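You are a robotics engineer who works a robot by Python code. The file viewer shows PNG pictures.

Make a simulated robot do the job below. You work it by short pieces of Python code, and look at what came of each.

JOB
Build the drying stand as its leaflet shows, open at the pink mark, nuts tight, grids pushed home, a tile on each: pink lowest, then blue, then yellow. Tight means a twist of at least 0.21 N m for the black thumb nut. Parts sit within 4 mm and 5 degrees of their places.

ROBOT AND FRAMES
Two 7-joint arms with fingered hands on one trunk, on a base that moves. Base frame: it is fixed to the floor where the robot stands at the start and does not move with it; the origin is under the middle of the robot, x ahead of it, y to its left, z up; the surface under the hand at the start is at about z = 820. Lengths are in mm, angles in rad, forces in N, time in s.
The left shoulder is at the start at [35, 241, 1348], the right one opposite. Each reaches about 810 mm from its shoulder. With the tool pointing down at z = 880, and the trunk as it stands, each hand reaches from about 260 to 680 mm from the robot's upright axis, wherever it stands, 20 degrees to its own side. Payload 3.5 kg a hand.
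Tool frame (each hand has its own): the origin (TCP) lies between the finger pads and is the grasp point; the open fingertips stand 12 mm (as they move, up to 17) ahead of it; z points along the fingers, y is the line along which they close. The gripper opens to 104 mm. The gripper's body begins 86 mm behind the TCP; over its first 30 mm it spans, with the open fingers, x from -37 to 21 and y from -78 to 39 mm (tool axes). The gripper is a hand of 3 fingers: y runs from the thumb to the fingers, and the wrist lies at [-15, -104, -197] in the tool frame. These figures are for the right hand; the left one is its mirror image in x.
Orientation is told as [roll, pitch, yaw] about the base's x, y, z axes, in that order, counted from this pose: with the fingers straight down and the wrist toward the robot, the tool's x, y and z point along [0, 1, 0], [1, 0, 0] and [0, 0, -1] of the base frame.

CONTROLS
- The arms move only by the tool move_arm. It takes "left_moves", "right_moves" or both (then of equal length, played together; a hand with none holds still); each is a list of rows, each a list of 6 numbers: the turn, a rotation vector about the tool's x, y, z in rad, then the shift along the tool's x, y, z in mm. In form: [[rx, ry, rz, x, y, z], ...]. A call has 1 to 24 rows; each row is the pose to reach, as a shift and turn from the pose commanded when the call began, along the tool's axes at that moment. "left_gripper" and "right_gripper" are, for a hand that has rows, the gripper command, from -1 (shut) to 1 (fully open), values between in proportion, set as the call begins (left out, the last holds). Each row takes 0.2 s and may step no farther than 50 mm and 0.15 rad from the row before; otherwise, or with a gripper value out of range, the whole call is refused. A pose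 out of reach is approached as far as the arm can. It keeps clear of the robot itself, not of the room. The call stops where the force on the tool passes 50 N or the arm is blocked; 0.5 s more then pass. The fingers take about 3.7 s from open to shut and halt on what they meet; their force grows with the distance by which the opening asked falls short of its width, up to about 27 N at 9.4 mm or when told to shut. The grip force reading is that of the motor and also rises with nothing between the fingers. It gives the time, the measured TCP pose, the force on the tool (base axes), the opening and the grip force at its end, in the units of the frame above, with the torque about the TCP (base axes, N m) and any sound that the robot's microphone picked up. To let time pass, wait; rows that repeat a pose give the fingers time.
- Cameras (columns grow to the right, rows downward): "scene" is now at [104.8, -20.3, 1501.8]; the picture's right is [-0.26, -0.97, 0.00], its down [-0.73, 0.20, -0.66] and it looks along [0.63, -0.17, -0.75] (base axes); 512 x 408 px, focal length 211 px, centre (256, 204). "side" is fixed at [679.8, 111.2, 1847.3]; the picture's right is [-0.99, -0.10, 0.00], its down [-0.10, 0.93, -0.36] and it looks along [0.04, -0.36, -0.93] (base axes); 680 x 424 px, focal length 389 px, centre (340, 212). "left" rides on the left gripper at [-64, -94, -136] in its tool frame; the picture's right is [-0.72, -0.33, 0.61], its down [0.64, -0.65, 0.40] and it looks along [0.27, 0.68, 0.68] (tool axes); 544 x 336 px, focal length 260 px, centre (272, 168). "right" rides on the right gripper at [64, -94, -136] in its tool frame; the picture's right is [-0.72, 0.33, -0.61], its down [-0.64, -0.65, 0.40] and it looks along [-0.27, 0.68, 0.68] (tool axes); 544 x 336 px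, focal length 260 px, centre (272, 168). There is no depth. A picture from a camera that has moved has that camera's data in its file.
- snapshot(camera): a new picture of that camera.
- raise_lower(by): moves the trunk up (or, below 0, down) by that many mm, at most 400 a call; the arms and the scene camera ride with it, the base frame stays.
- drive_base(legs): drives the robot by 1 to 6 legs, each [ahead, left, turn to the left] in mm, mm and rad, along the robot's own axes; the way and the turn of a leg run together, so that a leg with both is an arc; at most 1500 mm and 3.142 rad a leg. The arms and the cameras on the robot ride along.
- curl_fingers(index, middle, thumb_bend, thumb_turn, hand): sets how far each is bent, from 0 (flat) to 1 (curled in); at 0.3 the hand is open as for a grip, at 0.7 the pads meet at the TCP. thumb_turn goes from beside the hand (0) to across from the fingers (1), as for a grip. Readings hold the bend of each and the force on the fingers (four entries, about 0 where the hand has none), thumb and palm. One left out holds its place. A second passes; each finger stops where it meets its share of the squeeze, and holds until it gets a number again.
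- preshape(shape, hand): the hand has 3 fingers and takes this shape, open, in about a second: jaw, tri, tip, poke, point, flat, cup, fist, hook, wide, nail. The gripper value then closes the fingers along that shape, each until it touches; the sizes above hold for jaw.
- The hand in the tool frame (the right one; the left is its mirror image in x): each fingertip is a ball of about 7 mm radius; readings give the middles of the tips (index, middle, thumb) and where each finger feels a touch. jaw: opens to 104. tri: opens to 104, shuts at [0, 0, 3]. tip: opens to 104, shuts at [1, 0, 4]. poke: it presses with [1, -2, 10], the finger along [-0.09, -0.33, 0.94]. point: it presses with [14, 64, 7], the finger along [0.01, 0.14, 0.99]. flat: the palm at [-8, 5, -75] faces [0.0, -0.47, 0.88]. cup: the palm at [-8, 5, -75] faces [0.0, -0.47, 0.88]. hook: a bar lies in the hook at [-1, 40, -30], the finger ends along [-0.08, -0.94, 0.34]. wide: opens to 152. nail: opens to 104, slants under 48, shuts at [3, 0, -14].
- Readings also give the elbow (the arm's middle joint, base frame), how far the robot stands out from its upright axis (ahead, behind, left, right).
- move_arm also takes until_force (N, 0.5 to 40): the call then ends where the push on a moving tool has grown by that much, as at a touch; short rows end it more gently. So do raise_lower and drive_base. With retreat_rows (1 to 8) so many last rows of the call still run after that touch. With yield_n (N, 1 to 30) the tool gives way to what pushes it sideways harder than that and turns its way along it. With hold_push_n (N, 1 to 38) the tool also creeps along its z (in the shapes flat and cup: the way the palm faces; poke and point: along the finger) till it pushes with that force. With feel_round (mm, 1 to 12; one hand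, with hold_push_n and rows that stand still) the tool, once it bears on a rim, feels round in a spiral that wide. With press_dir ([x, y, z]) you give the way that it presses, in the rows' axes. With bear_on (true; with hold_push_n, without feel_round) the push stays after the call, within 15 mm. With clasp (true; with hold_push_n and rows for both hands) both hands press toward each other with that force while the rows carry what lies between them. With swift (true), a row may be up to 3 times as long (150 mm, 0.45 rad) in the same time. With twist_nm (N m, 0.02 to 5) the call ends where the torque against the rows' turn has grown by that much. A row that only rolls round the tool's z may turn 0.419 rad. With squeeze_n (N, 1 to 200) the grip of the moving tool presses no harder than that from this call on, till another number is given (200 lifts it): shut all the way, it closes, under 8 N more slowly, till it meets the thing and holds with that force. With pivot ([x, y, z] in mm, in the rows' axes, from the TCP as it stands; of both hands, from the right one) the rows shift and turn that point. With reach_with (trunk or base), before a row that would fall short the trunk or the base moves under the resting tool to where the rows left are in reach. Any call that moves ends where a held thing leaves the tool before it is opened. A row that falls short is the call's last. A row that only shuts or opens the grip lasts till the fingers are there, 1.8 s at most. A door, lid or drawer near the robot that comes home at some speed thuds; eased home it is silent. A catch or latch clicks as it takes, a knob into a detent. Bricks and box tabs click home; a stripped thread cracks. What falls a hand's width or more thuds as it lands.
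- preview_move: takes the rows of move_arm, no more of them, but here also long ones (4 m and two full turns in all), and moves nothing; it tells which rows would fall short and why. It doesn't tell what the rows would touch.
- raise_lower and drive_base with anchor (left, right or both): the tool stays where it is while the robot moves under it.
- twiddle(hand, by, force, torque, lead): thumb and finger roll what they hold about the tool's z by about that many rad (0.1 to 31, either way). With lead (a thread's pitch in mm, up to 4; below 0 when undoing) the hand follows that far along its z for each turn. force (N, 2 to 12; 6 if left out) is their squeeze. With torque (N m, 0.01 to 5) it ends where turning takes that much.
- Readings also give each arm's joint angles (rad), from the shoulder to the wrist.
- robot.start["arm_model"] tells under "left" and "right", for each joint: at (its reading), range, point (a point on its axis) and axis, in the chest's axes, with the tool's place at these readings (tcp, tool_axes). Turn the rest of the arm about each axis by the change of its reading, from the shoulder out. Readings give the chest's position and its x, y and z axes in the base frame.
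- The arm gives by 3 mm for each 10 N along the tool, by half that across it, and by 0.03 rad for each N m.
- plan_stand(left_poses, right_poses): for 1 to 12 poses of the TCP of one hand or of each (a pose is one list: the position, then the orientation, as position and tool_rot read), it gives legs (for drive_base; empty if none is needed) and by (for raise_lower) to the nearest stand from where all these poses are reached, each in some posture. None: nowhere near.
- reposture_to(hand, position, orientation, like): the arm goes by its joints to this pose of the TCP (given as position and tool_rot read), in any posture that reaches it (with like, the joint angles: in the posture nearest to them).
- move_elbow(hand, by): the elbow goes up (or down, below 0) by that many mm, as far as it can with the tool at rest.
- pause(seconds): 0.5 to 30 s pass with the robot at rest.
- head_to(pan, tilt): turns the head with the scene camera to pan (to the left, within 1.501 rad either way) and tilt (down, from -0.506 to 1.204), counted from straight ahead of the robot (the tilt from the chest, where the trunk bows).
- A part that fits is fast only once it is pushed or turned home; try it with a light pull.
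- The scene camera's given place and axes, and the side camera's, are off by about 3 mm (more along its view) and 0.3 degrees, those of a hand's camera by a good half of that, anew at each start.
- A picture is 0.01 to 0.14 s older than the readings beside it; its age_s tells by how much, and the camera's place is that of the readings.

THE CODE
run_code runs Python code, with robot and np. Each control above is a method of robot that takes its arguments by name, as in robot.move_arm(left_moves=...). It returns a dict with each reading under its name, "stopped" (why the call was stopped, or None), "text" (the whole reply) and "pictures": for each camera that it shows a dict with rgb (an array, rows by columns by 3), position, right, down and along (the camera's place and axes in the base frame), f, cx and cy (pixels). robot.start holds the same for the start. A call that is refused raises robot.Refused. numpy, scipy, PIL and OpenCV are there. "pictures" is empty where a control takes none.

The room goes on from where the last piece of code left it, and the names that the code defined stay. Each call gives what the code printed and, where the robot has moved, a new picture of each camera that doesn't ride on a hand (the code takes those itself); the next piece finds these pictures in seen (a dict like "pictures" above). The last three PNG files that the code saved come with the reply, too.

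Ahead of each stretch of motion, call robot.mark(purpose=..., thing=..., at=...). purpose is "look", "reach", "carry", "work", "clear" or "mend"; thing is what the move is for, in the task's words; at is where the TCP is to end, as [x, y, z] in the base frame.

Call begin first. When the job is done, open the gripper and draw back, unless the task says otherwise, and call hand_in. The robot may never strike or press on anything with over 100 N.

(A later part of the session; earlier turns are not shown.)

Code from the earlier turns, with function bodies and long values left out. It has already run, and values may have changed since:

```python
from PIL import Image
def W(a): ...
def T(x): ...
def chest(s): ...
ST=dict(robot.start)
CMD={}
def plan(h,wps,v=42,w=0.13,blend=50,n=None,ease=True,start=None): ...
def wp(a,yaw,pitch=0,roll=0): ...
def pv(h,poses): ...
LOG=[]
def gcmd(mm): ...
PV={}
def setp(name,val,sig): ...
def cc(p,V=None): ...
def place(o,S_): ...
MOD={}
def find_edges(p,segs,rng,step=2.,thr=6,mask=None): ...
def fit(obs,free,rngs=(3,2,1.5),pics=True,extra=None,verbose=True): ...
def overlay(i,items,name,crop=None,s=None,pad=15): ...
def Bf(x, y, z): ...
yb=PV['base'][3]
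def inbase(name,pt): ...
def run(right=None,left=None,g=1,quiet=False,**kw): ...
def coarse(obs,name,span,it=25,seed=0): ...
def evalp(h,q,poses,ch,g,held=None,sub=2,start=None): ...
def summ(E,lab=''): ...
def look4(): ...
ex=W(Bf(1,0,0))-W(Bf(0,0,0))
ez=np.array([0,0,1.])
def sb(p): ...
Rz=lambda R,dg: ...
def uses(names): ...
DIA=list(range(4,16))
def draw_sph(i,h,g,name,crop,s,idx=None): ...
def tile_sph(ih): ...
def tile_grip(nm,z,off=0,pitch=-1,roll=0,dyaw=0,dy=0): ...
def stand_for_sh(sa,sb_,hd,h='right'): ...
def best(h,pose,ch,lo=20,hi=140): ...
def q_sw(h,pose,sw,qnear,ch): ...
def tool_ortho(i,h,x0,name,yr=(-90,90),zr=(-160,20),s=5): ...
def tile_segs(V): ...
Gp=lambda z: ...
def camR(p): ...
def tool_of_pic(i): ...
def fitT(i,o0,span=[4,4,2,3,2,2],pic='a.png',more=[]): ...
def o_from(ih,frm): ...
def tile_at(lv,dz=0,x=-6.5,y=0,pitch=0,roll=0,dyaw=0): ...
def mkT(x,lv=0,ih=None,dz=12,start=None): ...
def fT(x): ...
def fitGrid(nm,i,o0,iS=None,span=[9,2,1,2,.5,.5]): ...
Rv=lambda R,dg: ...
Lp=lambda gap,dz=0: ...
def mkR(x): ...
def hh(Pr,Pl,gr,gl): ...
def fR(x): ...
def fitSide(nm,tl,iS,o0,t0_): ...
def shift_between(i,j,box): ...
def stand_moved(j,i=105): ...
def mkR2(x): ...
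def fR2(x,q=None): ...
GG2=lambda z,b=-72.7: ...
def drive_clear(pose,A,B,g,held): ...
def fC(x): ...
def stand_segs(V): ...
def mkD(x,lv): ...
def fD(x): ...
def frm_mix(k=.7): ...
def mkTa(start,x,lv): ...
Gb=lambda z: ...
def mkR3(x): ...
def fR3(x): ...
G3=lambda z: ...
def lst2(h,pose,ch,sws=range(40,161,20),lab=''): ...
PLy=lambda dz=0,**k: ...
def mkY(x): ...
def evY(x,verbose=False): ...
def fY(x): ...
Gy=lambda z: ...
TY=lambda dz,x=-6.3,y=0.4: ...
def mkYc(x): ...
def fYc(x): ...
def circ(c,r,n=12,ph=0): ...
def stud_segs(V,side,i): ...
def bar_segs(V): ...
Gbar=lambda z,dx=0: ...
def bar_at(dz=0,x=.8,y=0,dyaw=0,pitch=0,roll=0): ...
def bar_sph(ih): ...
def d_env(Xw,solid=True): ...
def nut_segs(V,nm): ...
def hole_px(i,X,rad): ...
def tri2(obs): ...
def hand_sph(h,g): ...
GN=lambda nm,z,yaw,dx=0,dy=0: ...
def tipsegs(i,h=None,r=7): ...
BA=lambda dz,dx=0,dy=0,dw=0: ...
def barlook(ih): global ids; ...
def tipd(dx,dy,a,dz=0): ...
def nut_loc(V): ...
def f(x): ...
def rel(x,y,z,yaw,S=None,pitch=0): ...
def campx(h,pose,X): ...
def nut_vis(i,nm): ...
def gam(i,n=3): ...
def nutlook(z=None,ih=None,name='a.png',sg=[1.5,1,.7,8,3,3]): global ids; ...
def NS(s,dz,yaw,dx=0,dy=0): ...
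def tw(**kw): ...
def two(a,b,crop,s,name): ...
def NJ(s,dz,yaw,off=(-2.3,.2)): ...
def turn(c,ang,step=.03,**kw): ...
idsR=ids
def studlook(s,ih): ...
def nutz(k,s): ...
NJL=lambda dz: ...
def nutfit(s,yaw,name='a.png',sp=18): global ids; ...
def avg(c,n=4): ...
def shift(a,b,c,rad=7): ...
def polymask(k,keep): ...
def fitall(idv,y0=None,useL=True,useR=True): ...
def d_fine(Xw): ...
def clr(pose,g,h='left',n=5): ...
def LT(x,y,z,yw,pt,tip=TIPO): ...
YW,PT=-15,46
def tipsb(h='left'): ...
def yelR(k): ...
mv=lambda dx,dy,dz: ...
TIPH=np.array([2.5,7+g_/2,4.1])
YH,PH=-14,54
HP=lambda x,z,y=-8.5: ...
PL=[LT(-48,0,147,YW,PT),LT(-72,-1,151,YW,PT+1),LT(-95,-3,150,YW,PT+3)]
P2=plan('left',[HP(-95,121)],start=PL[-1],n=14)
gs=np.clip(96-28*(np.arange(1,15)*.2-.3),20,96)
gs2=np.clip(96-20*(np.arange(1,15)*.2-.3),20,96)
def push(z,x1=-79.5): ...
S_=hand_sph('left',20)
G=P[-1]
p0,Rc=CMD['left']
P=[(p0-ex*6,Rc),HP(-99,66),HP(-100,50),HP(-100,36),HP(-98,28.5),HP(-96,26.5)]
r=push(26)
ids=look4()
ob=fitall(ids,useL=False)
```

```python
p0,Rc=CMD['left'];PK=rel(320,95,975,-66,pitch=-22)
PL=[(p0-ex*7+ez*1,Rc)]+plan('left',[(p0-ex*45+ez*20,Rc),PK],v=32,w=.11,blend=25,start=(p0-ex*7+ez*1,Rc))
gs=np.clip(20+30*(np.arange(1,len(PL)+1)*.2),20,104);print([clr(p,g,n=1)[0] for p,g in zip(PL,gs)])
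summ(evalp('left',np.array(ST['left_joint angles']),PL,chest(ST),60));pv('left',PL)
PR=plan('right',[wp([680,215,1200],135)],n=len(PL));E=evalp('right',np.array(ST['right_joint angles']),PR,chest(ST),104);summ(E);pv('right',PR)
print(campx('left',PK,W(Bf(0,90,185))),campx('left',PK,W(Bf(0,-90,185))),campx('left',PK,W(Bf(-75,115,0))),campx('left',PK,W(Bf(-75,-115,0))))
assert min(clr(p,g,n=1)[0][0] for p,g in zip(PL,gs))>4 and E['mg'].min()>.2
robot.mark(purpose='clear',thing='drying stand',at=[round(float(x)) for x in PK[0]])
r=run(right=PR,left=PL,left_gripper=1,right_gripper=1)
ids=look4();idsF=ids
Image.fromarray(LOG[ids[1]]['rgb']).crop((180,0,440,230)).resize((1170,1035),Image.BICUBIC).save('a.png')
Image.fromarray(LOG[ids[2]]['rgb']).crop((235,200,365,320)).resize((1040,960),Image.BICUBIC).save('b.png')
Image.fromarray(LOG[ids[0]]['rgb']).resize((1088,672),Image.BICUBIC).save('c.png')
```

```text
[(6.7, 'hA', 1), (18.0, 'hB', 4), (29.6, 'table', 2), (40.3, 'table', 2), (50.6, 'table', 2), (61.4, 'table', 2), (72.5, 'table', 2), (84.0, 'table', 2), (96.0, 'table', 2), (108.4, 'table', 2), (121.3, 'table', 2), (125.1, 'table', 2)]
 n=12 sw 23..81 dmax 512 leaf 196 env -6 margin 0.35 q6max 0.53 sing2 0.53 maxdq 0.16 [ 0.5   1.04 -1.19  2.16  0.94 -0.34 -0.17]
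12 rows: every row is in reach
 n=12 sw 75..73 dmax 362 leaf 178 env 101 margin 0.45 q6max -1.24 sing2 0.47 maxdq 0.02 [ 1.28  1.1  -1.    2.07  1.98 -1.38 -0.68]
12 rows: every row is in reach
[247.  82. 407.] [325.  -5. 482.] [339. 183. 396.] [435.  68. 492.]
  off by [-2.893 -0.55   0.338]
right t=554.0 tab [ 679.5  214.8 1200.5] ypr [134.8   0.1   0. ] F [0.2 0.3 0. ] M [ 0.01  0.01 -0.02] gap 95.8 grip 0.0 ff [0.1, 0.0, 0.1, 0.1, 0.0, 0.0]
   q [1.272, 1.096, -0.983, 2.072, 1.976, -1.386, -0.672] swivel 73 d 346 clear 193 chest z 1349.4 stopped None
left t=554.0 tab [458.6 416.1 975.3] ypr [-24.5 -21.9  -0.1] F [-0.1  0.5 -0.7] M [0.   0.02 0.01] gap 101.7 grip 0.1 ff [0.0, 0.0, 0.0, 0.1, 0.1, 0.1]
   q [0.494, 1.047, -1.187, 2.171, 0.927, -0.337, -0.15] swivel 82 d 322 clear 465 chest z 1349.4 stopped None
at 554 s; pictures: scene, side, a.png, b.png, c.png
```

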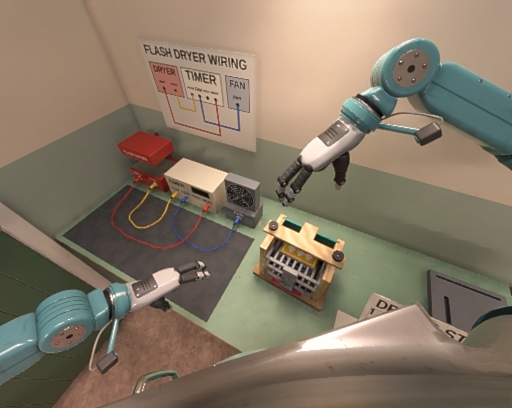

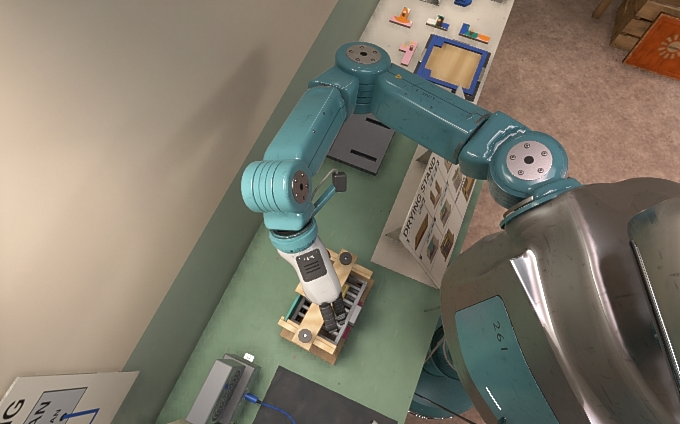

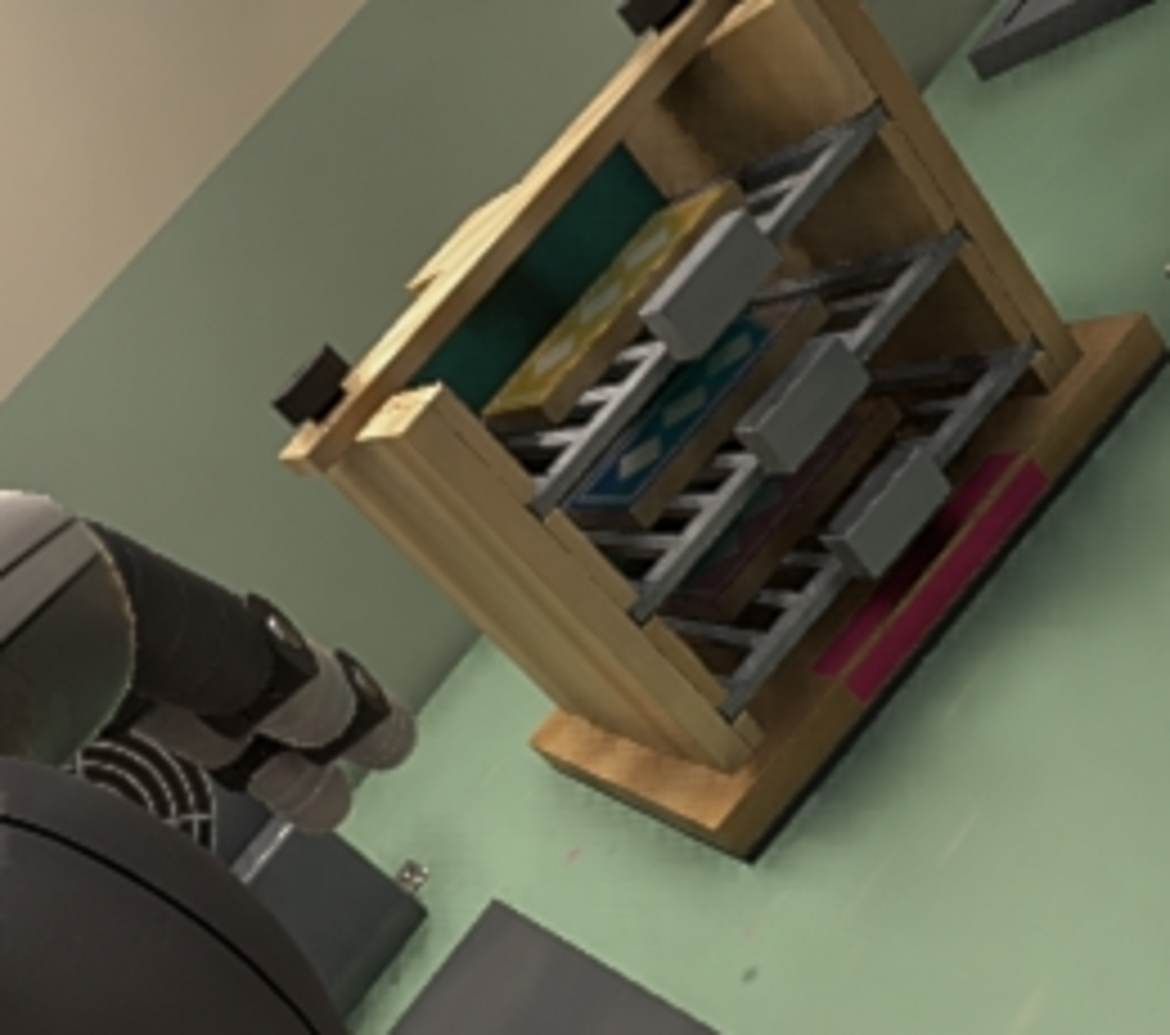

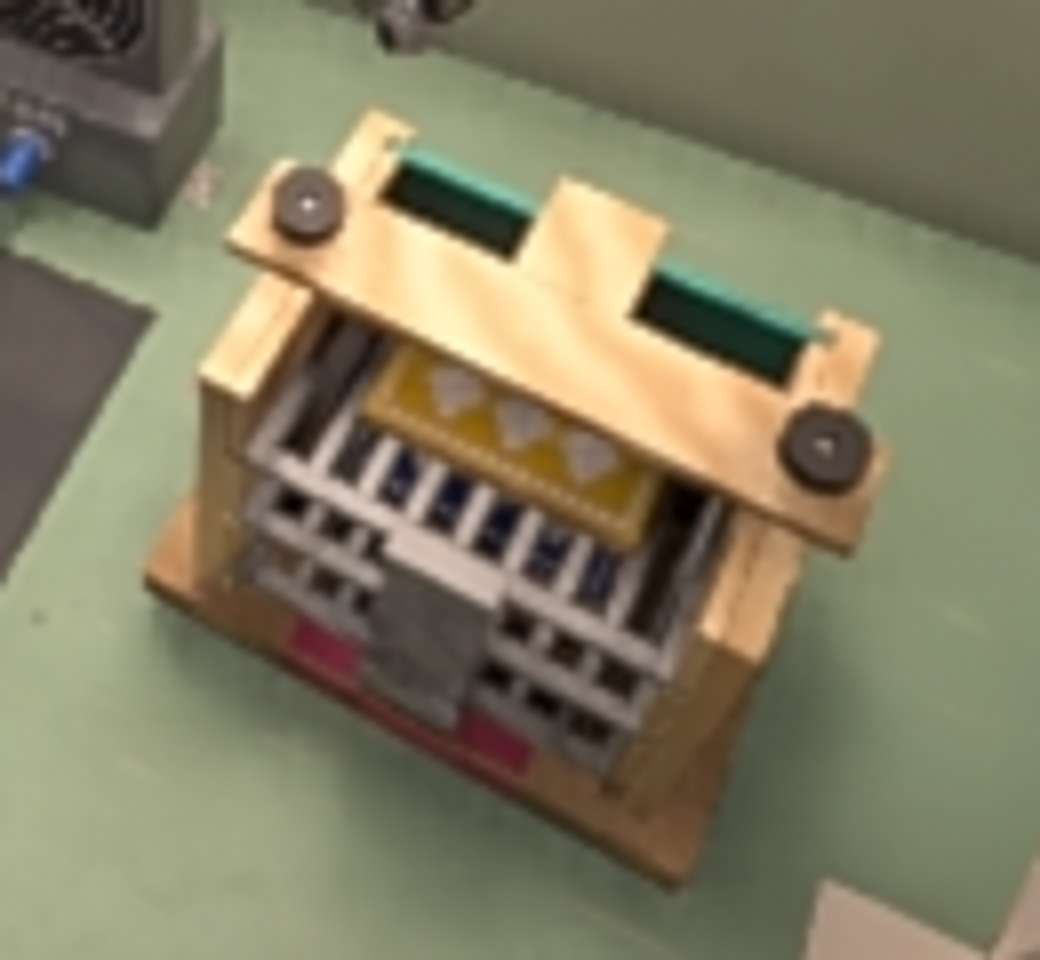

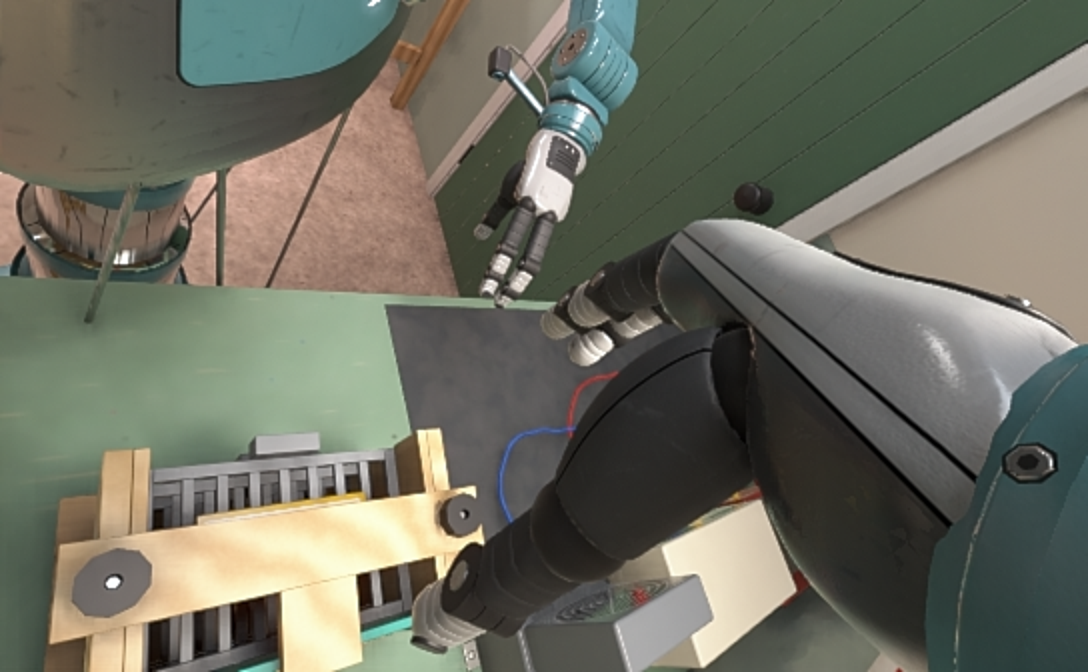

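```python
iR,iL,iC,iS=idsF;gam(iL,0)
for n,x in (('gA',1.2),('gB',2.6),('pink',1.2),('blue',2.6)): PV[n]=PV[n].copy();PV[n][:3]+=T(ex)*x
for n in ('gA','gB','gC'): setp(n,PV[n],[3,3,.2,1,.2,.2])
for n in ('pink','blue','yellow'): setp(n,PV[n],[4,4,.2,3])
ob=[(iC,'yellow',DIA),(iC,'sLf',[0,1,2]),(iC,'sRf',[0,1,2]),(iC,'base',[0])]+[(iL,g,[0,1,5,6,8,9,10,11,12]) for g in ('gA','gB','gC')]+[(iL,t_,[0,1,3,16]) for t_ in ('pink','blue','yellow')]+[(iL,'base',[0,1]),(iL,'sLf',[2,5]),(iL,'sRf',[4,5])]+[(iR,'gC',[0,1]),(iR,'yellow',[0]),(iR,'bf',[0,2,3,5,6,7]),(iR,'sRf',[0,1,2]),(iR,'sLf',[2]),(iC,'bf',list(range(8)))]
setp('bf',PV['bf'],[2,2,.3,1,.1,.1])
fit(ob,['gA','gB','gC','pink','blue','yellow','bf'],rngs=(2.5,1.5,1),verbose=False)
for n in ('gA','gB','gC','pink','blue','yellow','bf'): print(n,np.round(inbase(n,[0,0,0]),1),'yaw %.1f'%(PV[n][3]-yb))
overlay(iL,[(m,k) for i_,m,k in ob if i_==iL],'a.png',crop=(240,0,440,200))
LOG[iR]['mask']=None
for s,y0 in (('R',8.7),('L',7)):
    setp('NH',[*(PV['s%sf'%s][:3]+[-.5,0,25.3]),y0,0,0],[3,3,.4,20,.2,.2]);coarse([(iR,'NH',list(range(10)))],'NH',[3,3,.1,18,.05,.05],it=12);fit([(iR,'NH',list(range(10)))],['NH'],rngs=(2,1.2,1),pics=False,verbose=False);print(s,'flats',round(PV['NH'][3]%36,1),'when tightened',y0)
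s0=robot.start['pictures']['side']['rgb'];im=Image.new('RGB',(1360,848));im.paste(Image.fromarray(s0).crop((160,0,500,424)).resize((680,848),Image.BICUBIC),(0,0));im.paste(Image.fromarray(LOG[iS]['rgb']).crop((160,0,500,424)).resize((680,848),Image.BICUBIC),(680,0));im.save('b.png')
Image.fromarray(robot.start['pictures']['scene']['rgb']).resize((1280,1020),Image.BICUBIC).save('c.png')
```

```text
gA [-63.3  -1.1  20.4] yaw 0.7
gB [-65.   -0.3  69.4] yaw -0.1
gC [-62.9  -0.7 116.8] yaw 0.1
pink [-6.9 -3.2 30.6] yaw 0.1
blue [-6.6 -3.9 78.8] yaw 1.1
yellow [ -6.4  -1.9 126.7] yaw 0.5
bf [  0.6   0.7 168.8] yaw -0.6
coarse [ 0.1 -0.3  0.   3.4  0.  -0. ]
R flats 11.8 when tightened 8.7
coarse [ 0.6 -1.2 -0.1  4.7  0.  -0. ]
L flats 9.0 when tightened 7
at 554 s; pictures: a.png, b.png, c.png
```

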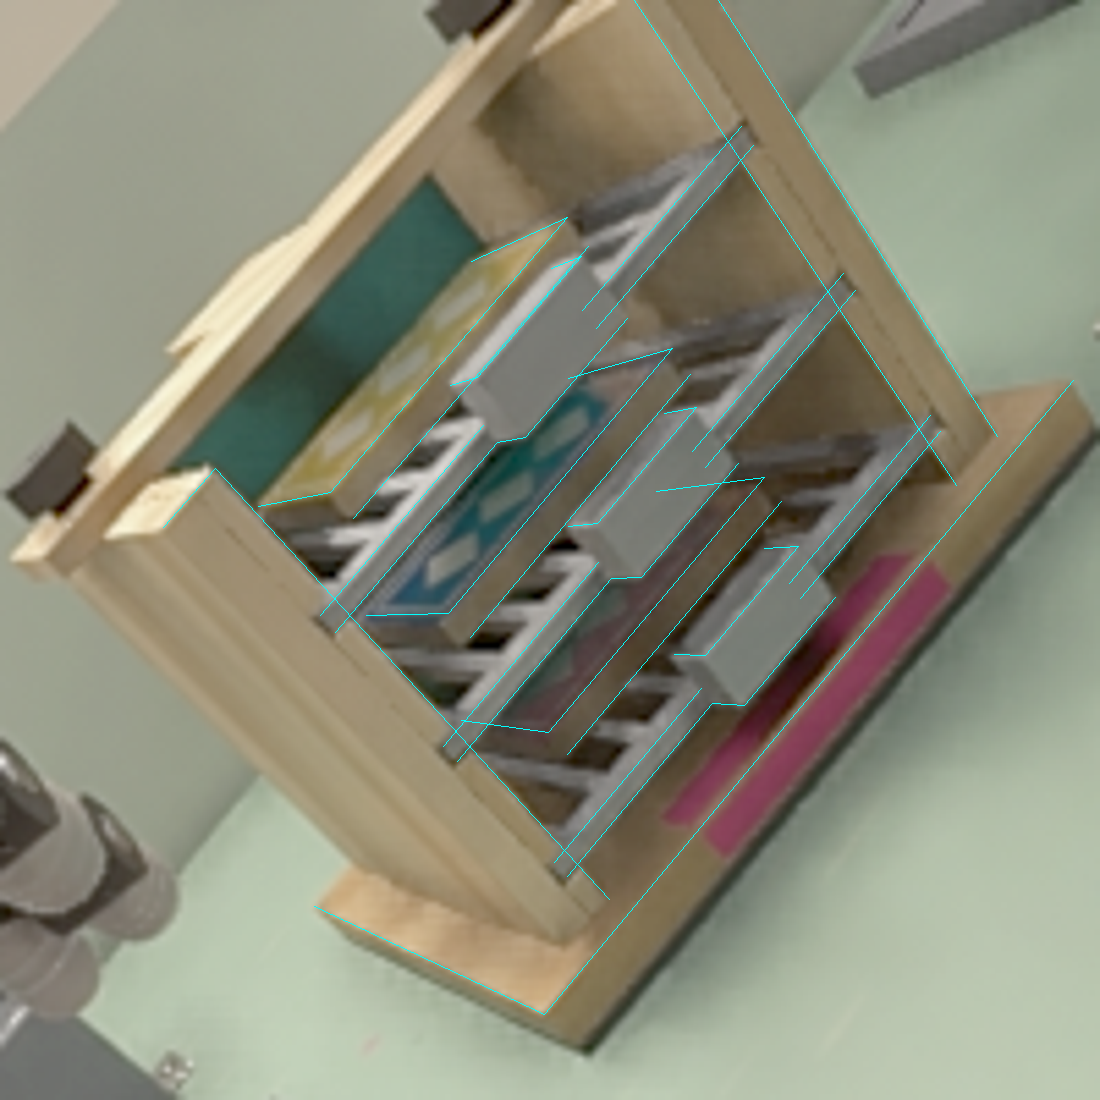

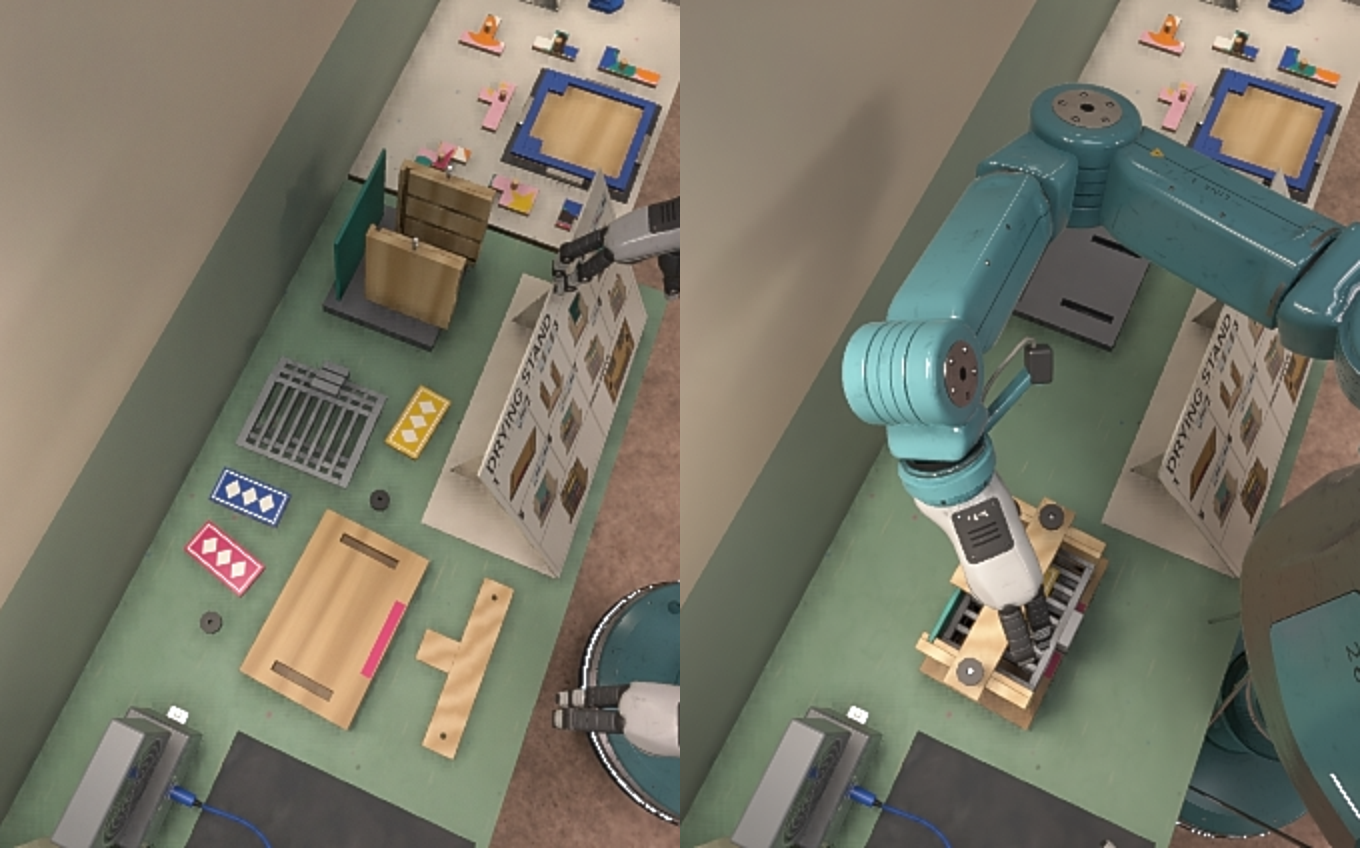

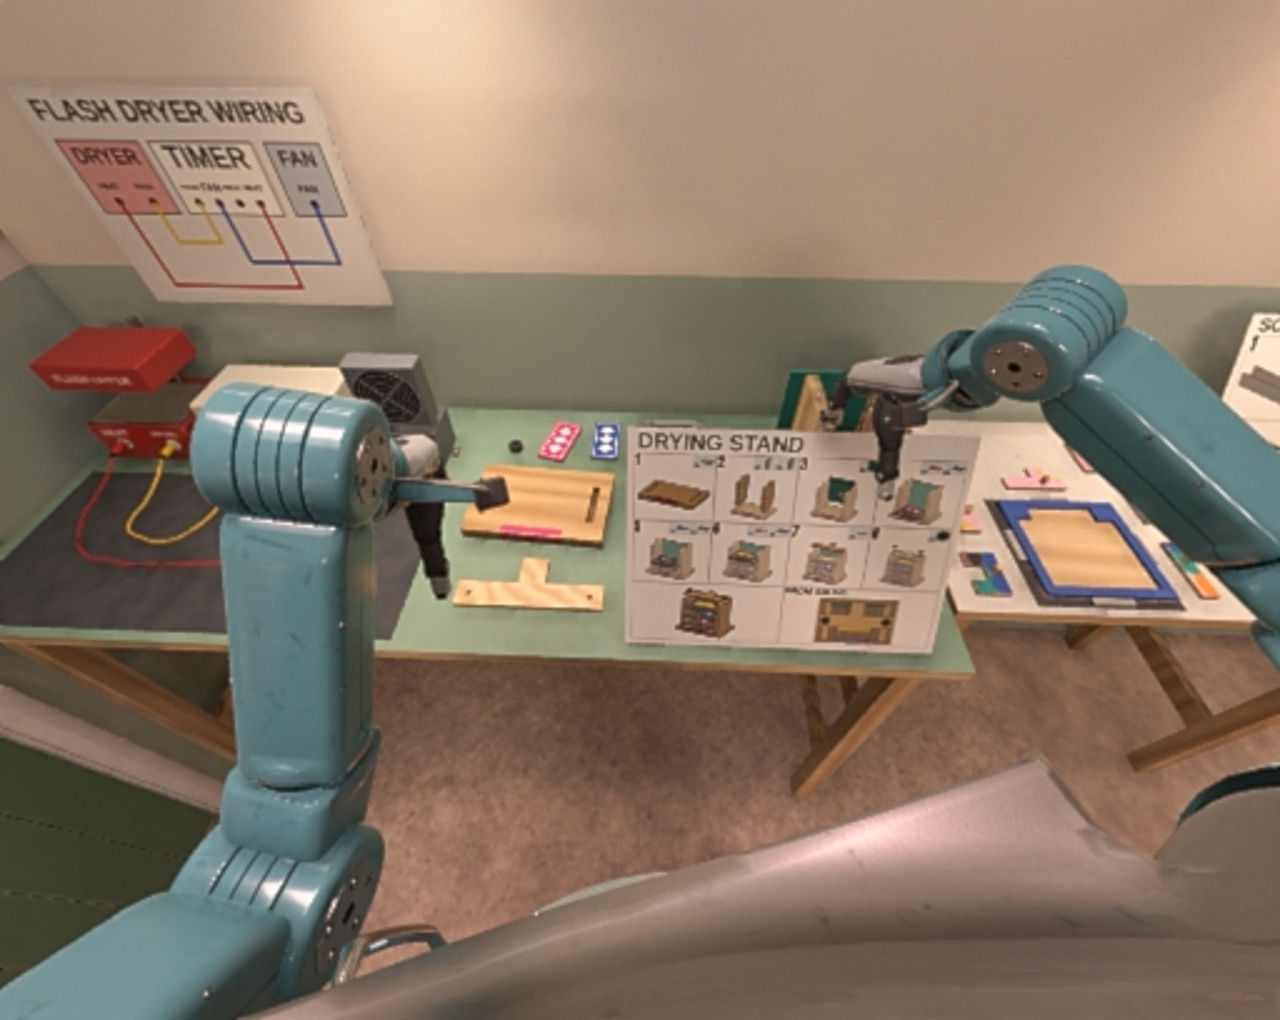

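```python
lefts=[k for k in range(450,len(LOG)) if LOG[k]['cam']=='left'];print([(k,LOG[k]['st']['time'],np.round(sb(cc(LOG[k])['position'])).tolist()) for k in lefts])
kT,kC,kB,kA=lefts[-5],lefts[-4],lefts[-3],lefts[-2]
for k in (kT,kC,kB,kA):
    if 'raw' not in LOG[k]: gam(k,0)
im=Image.new('RGB',(1320,1200))
for n,k in enumerate((kT,kC,kB,kA)):
    overlay(k,[(t_,[0,1,3,16]) for t_ in ('pink','blue')]+[('gA',[0]),('gB',[0]),('gC',[0]),('sRf',[4,5]),('sLf',[4,5]),('base',[0,3])],'t.png',crop=(230,120,450,320),s=3);im.paste(Image.open('t.png'),(660*(n%2),600*(n//2)))
im.save('a.png')
Image.fromarray(LOG[kT]['rgb']).crop((230,120,470,336)).resize((1200,1080),Image.BICUBIC).save('b.png')
Image.fromarray(LOG[kC]['rgb']).crop((170,110,500,336)).resize((1320,904),Image.BICUBIC).save('c.png')
```

```text
[(451, 528.9, [-374.0, 202.0, 249.0]), (455, 530.4, [-374.0, 202.0, 249.0]), (459, 533.6, [-243.0, -6.0, 133.0]), (463, 535.2, [-234.0, -5.0, 122.0]), (467, 536.7, [-233.0, -10.0, 121.0]), (471, 537.8, [-234.0, -16.0, 122.0]), (475, 539.7, [-241.0, -14.0, 131.0]), (479, 545.3, [-271.0, -31.0, 115.0]), (483, 548.3, [-270.0, -32.0, 68.0]), (487, 551.2, [-271.0, -31.0, 22.0]), (491, 554.0, [-392.0, 183.0, 225.0])]
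at 554 s; pictures: a.png, b.png, c.png
```

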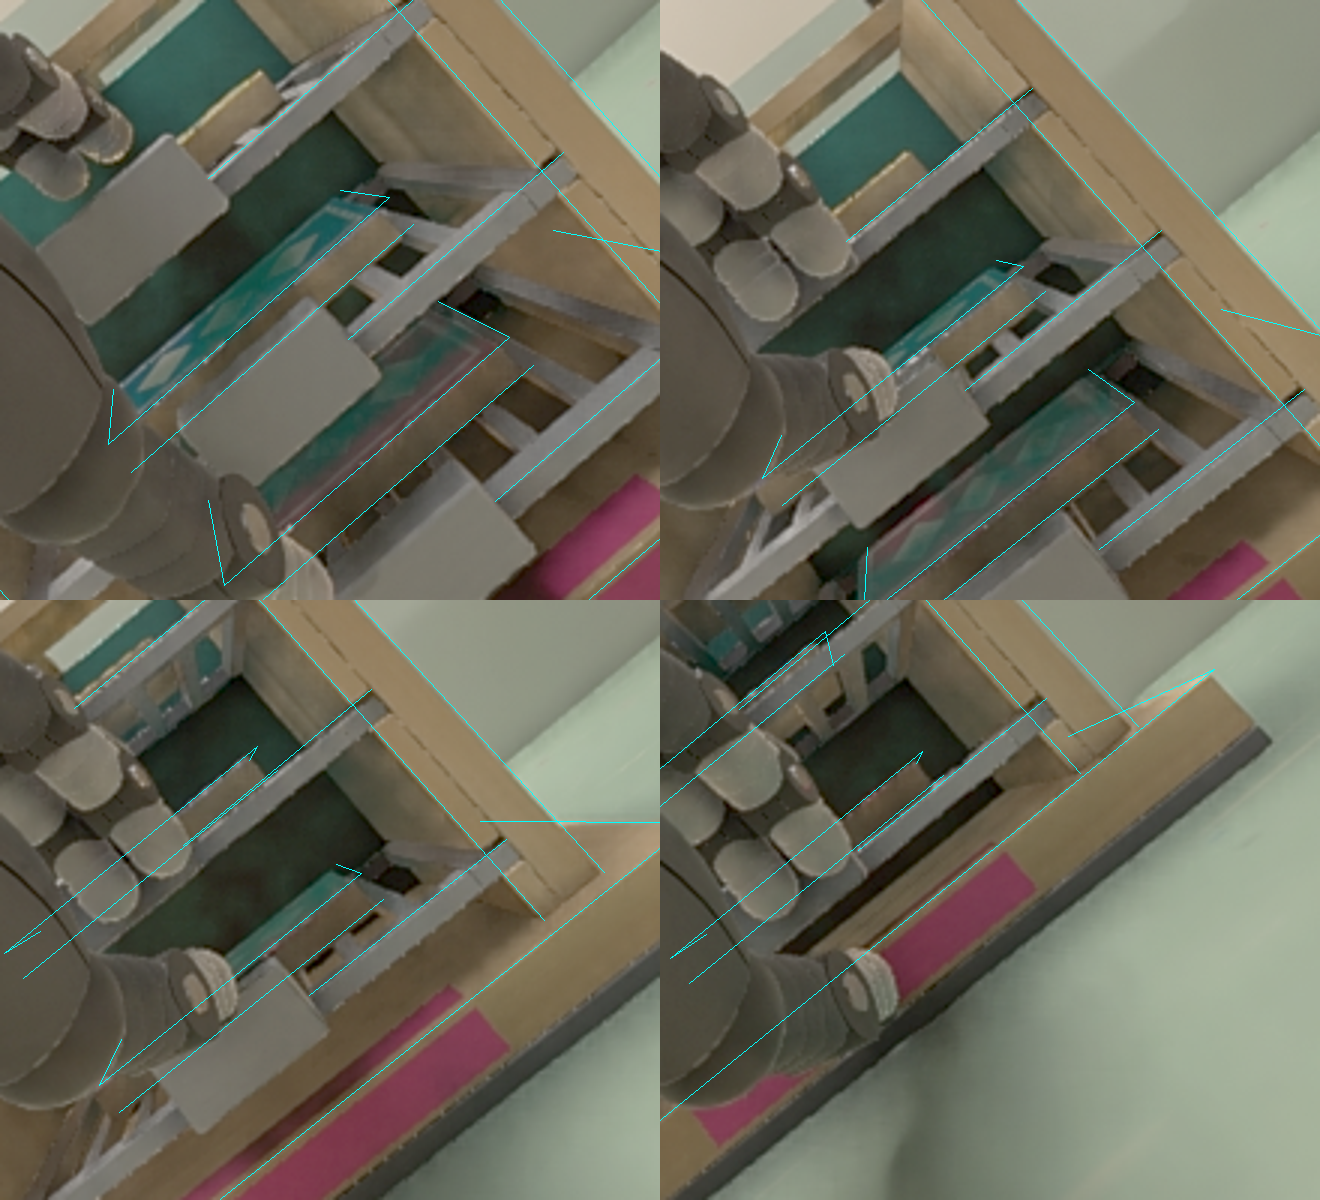

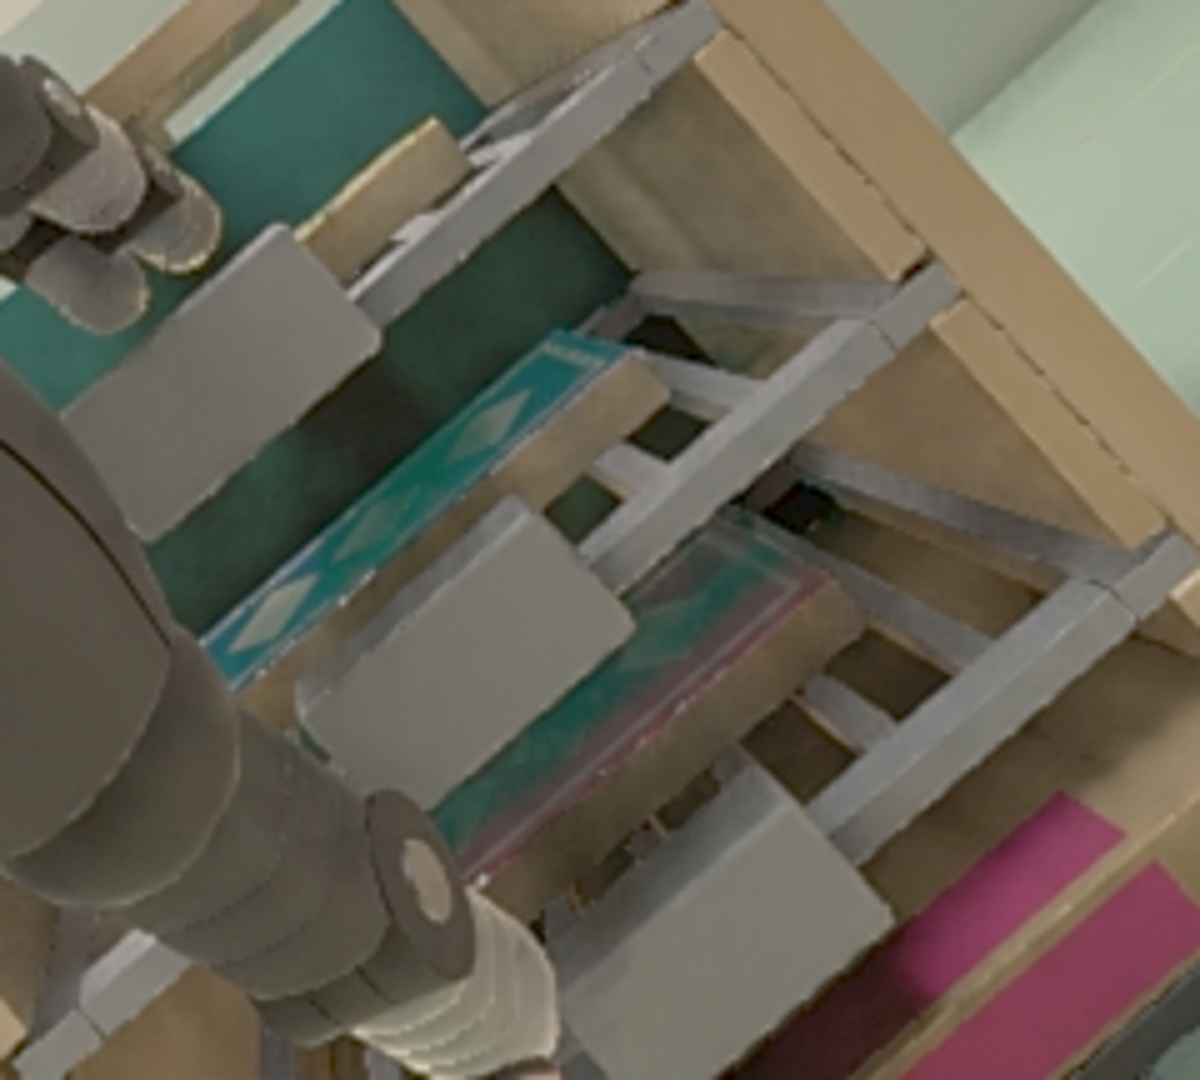

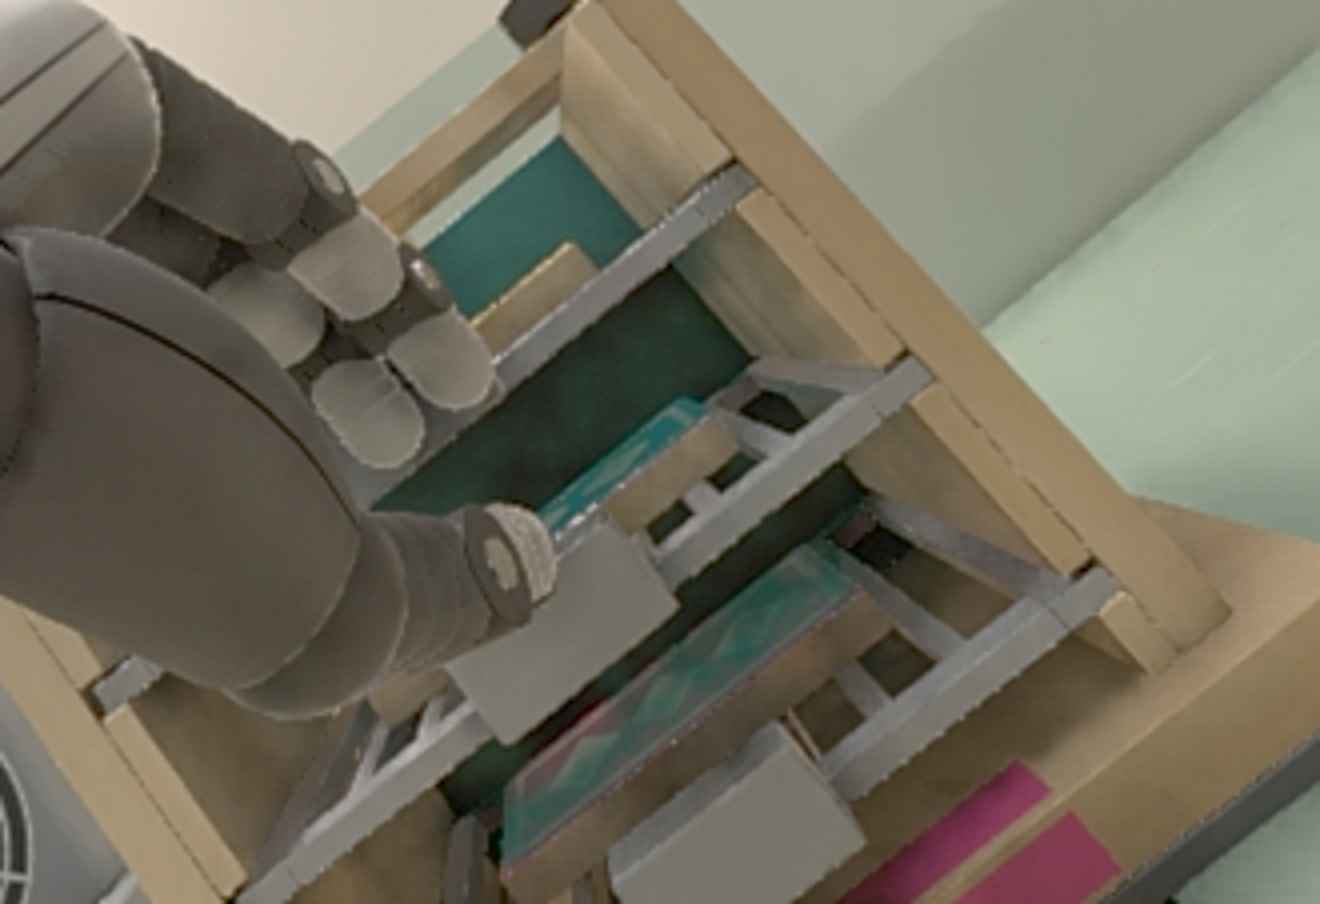

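```python
for n,z in (('gA',20.7),('gB',68.8),('gC',116.9)): setp(n,[*Bf(-63.5,-.5,z),yb,0,0],[3,3,1,1,.2,.2])
for n,z in (('pink',30.7),('blue',78.8),('yellow',126.8)): setp(n,[*Bf(-6.5,-.7,z),yb+.5],[3,3,1,2])
MOD['pinkv']=lambda V:place(V['pink'],[[[-25,-50,0],[-25,-50,-9.8]],[[-25,-50,0],[-25,-22,0]]]);MOD['bluev']=lambda V:place(V['blue'],[[[-25,-50,0],[-25,-50,-9.8]],[[-25,-50,0],[-25,-22,0]]]);MOD['yelv']=lambda V:place(V['yellow'],[[[-25,-50,0],[-25,-50,-9.8]],[[-25,-50,0],[-25,-22,0]]])
for k in (kC,kB,kA,iL): setp('pic%d'%k,[0]*6,[1,1,1,.002,.002,.002])
ob=[(iC,'yellow',DIA),(iC,'sLf',[0,1,2]),(iC,'sRf',[0,1,2]),(iC,'base',[0])]+[(iL,g,[0,1,5,6,8,9,10,11,12]) for g in ('gA','gB','gC')]+[(iL,t_,[0,1,16]) for t_ in ('pink','blue','yellow')]+[(iL,'base',[0,1]),(iL,'sLf',[2,5]),(iL,'sRf',[4,5])]
for k in (kB,kA): ob+=[(k,'gB',[0,11]),(k,'gC',[0,11]),(k,'sRf',[2,4,5]),(k,'sLf',[5]),(k,'base',[0]),(k,'pinkv',None)]
ob+=[(kA,'gA',[0,11]),(kB,'bluev',None),(kC,'bluev',[0]),(kC,'yelv',None),(kC,'pink',[1,3]),(kC,'gC',[0,11]),(kC,'sRf',[2,4,5]),(kC,'sLf',[5]),(kC,'base',[0])]
ob=[o for o in ob if len(find_edges(LOG[o[0]],[(k,s) for k,s in enumerate(MOD[o[1]](PV)) if o[2] is None or k in o[2]],1.5))]
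fit(ob,['gA','gB','gC','pink','blue','yellow'],rngs=(2,1.5,1),verbose=False)
for n in ('gA','gB','gC','pink','blue','yellow'): print(n,np.round(inbase(n,[0,0,0]),1),'yaw %.1f'%(PV[n][3]-yb))
overlay(iL,[(m,k) for i_,m,k in ob if i_==iL],'a.png',crop=(240,0,440,200))
im=Image.new('RGB',(1320,600))
for n,k in enumerate((kC,kB)):
    overlay(k,['pinkv','bluev','yelv',('gA',[0,11]),('gB',[0,11]),('gC',[0,11]),('sRf',[4,5])],'t.png',crop=(230,120,450,320),s=3);im.paste(Image.open('t.png'),(660*n,0))
im.save('b.png')
k=idsR[0];LOG[k]['mask']=None;setp('NH',[*(PV['sRf'][:3]+[-.5,0,25.3]),10,0,0],[3,3,.4,20,.2,.2]);coarse([(k,'NH',list(range(10)))],'NH',[3,3,.1,18,.05,.05],it=12);fit([(k,'NH',list(range(10)))],['NH'],rngs=(2,1.2,1),pics=False,verbose=False);print('right nut flats just after letting go',round(PV['NH'][3]%36,1),'now 11.8')
```

```text
gA [-63.3  -1.1  20.1] yaw 0.1
gB [-63.5  -1.1  68.4] yaw 0.2
gC [-63.   -0.5 116.5] yaw -0.1
pink [-6.9 -0.8 30.2] yaw 0.0
blue [-7.4 -1.9 79. ] yaw -1.8
yellow [ -6.7  -1.6 126.6] yaw 0.4
coarse [-0.4 -1.5  0.1 -0.1  0.   0. ]
right nut flats just after letting go 10.7 now 11.8
at 554 s; pictures: a.png, t.png, b.png
```

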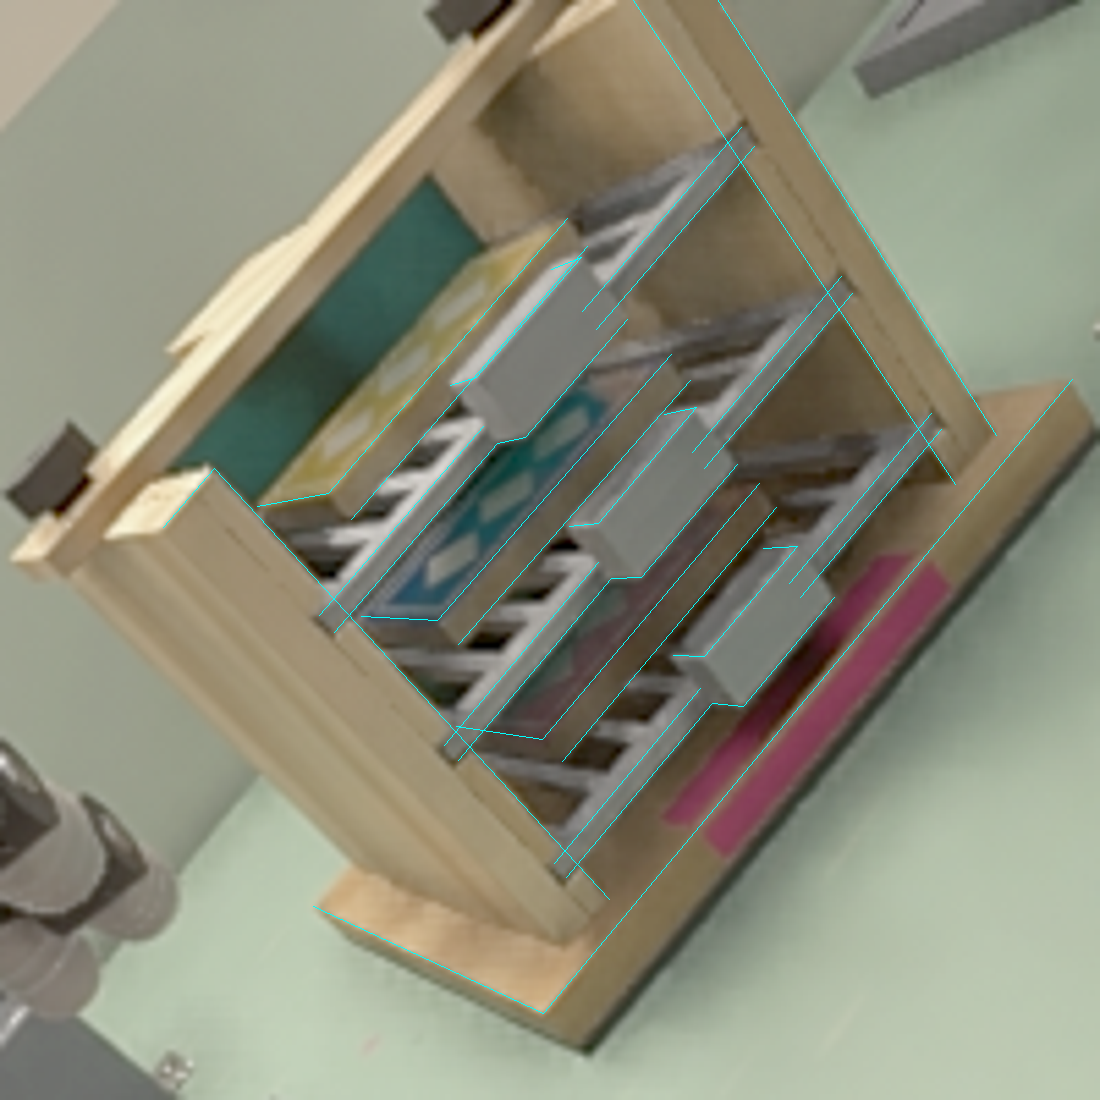

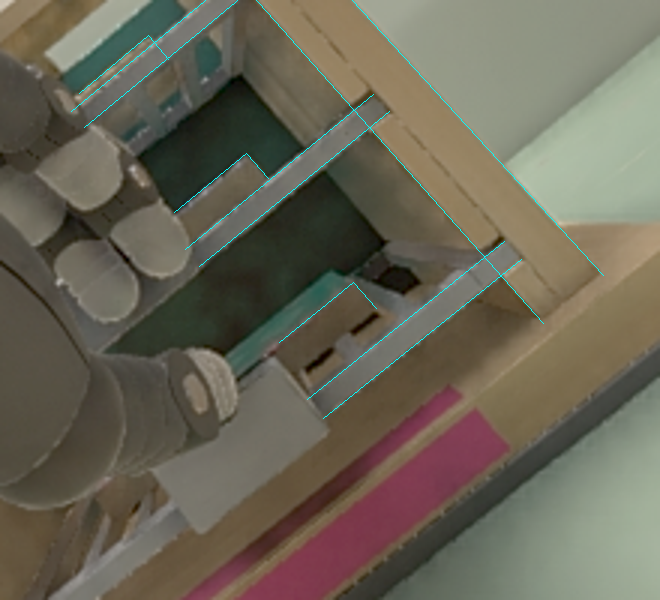

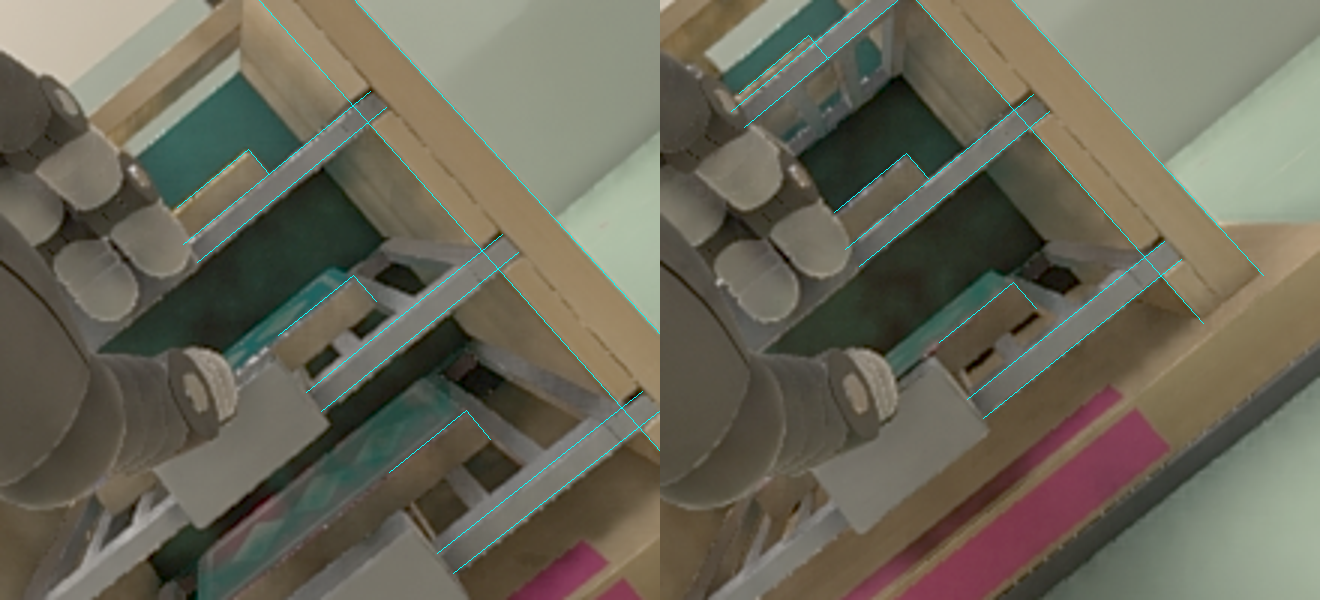

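Request:
hand_in()

```text
Handed in.
```

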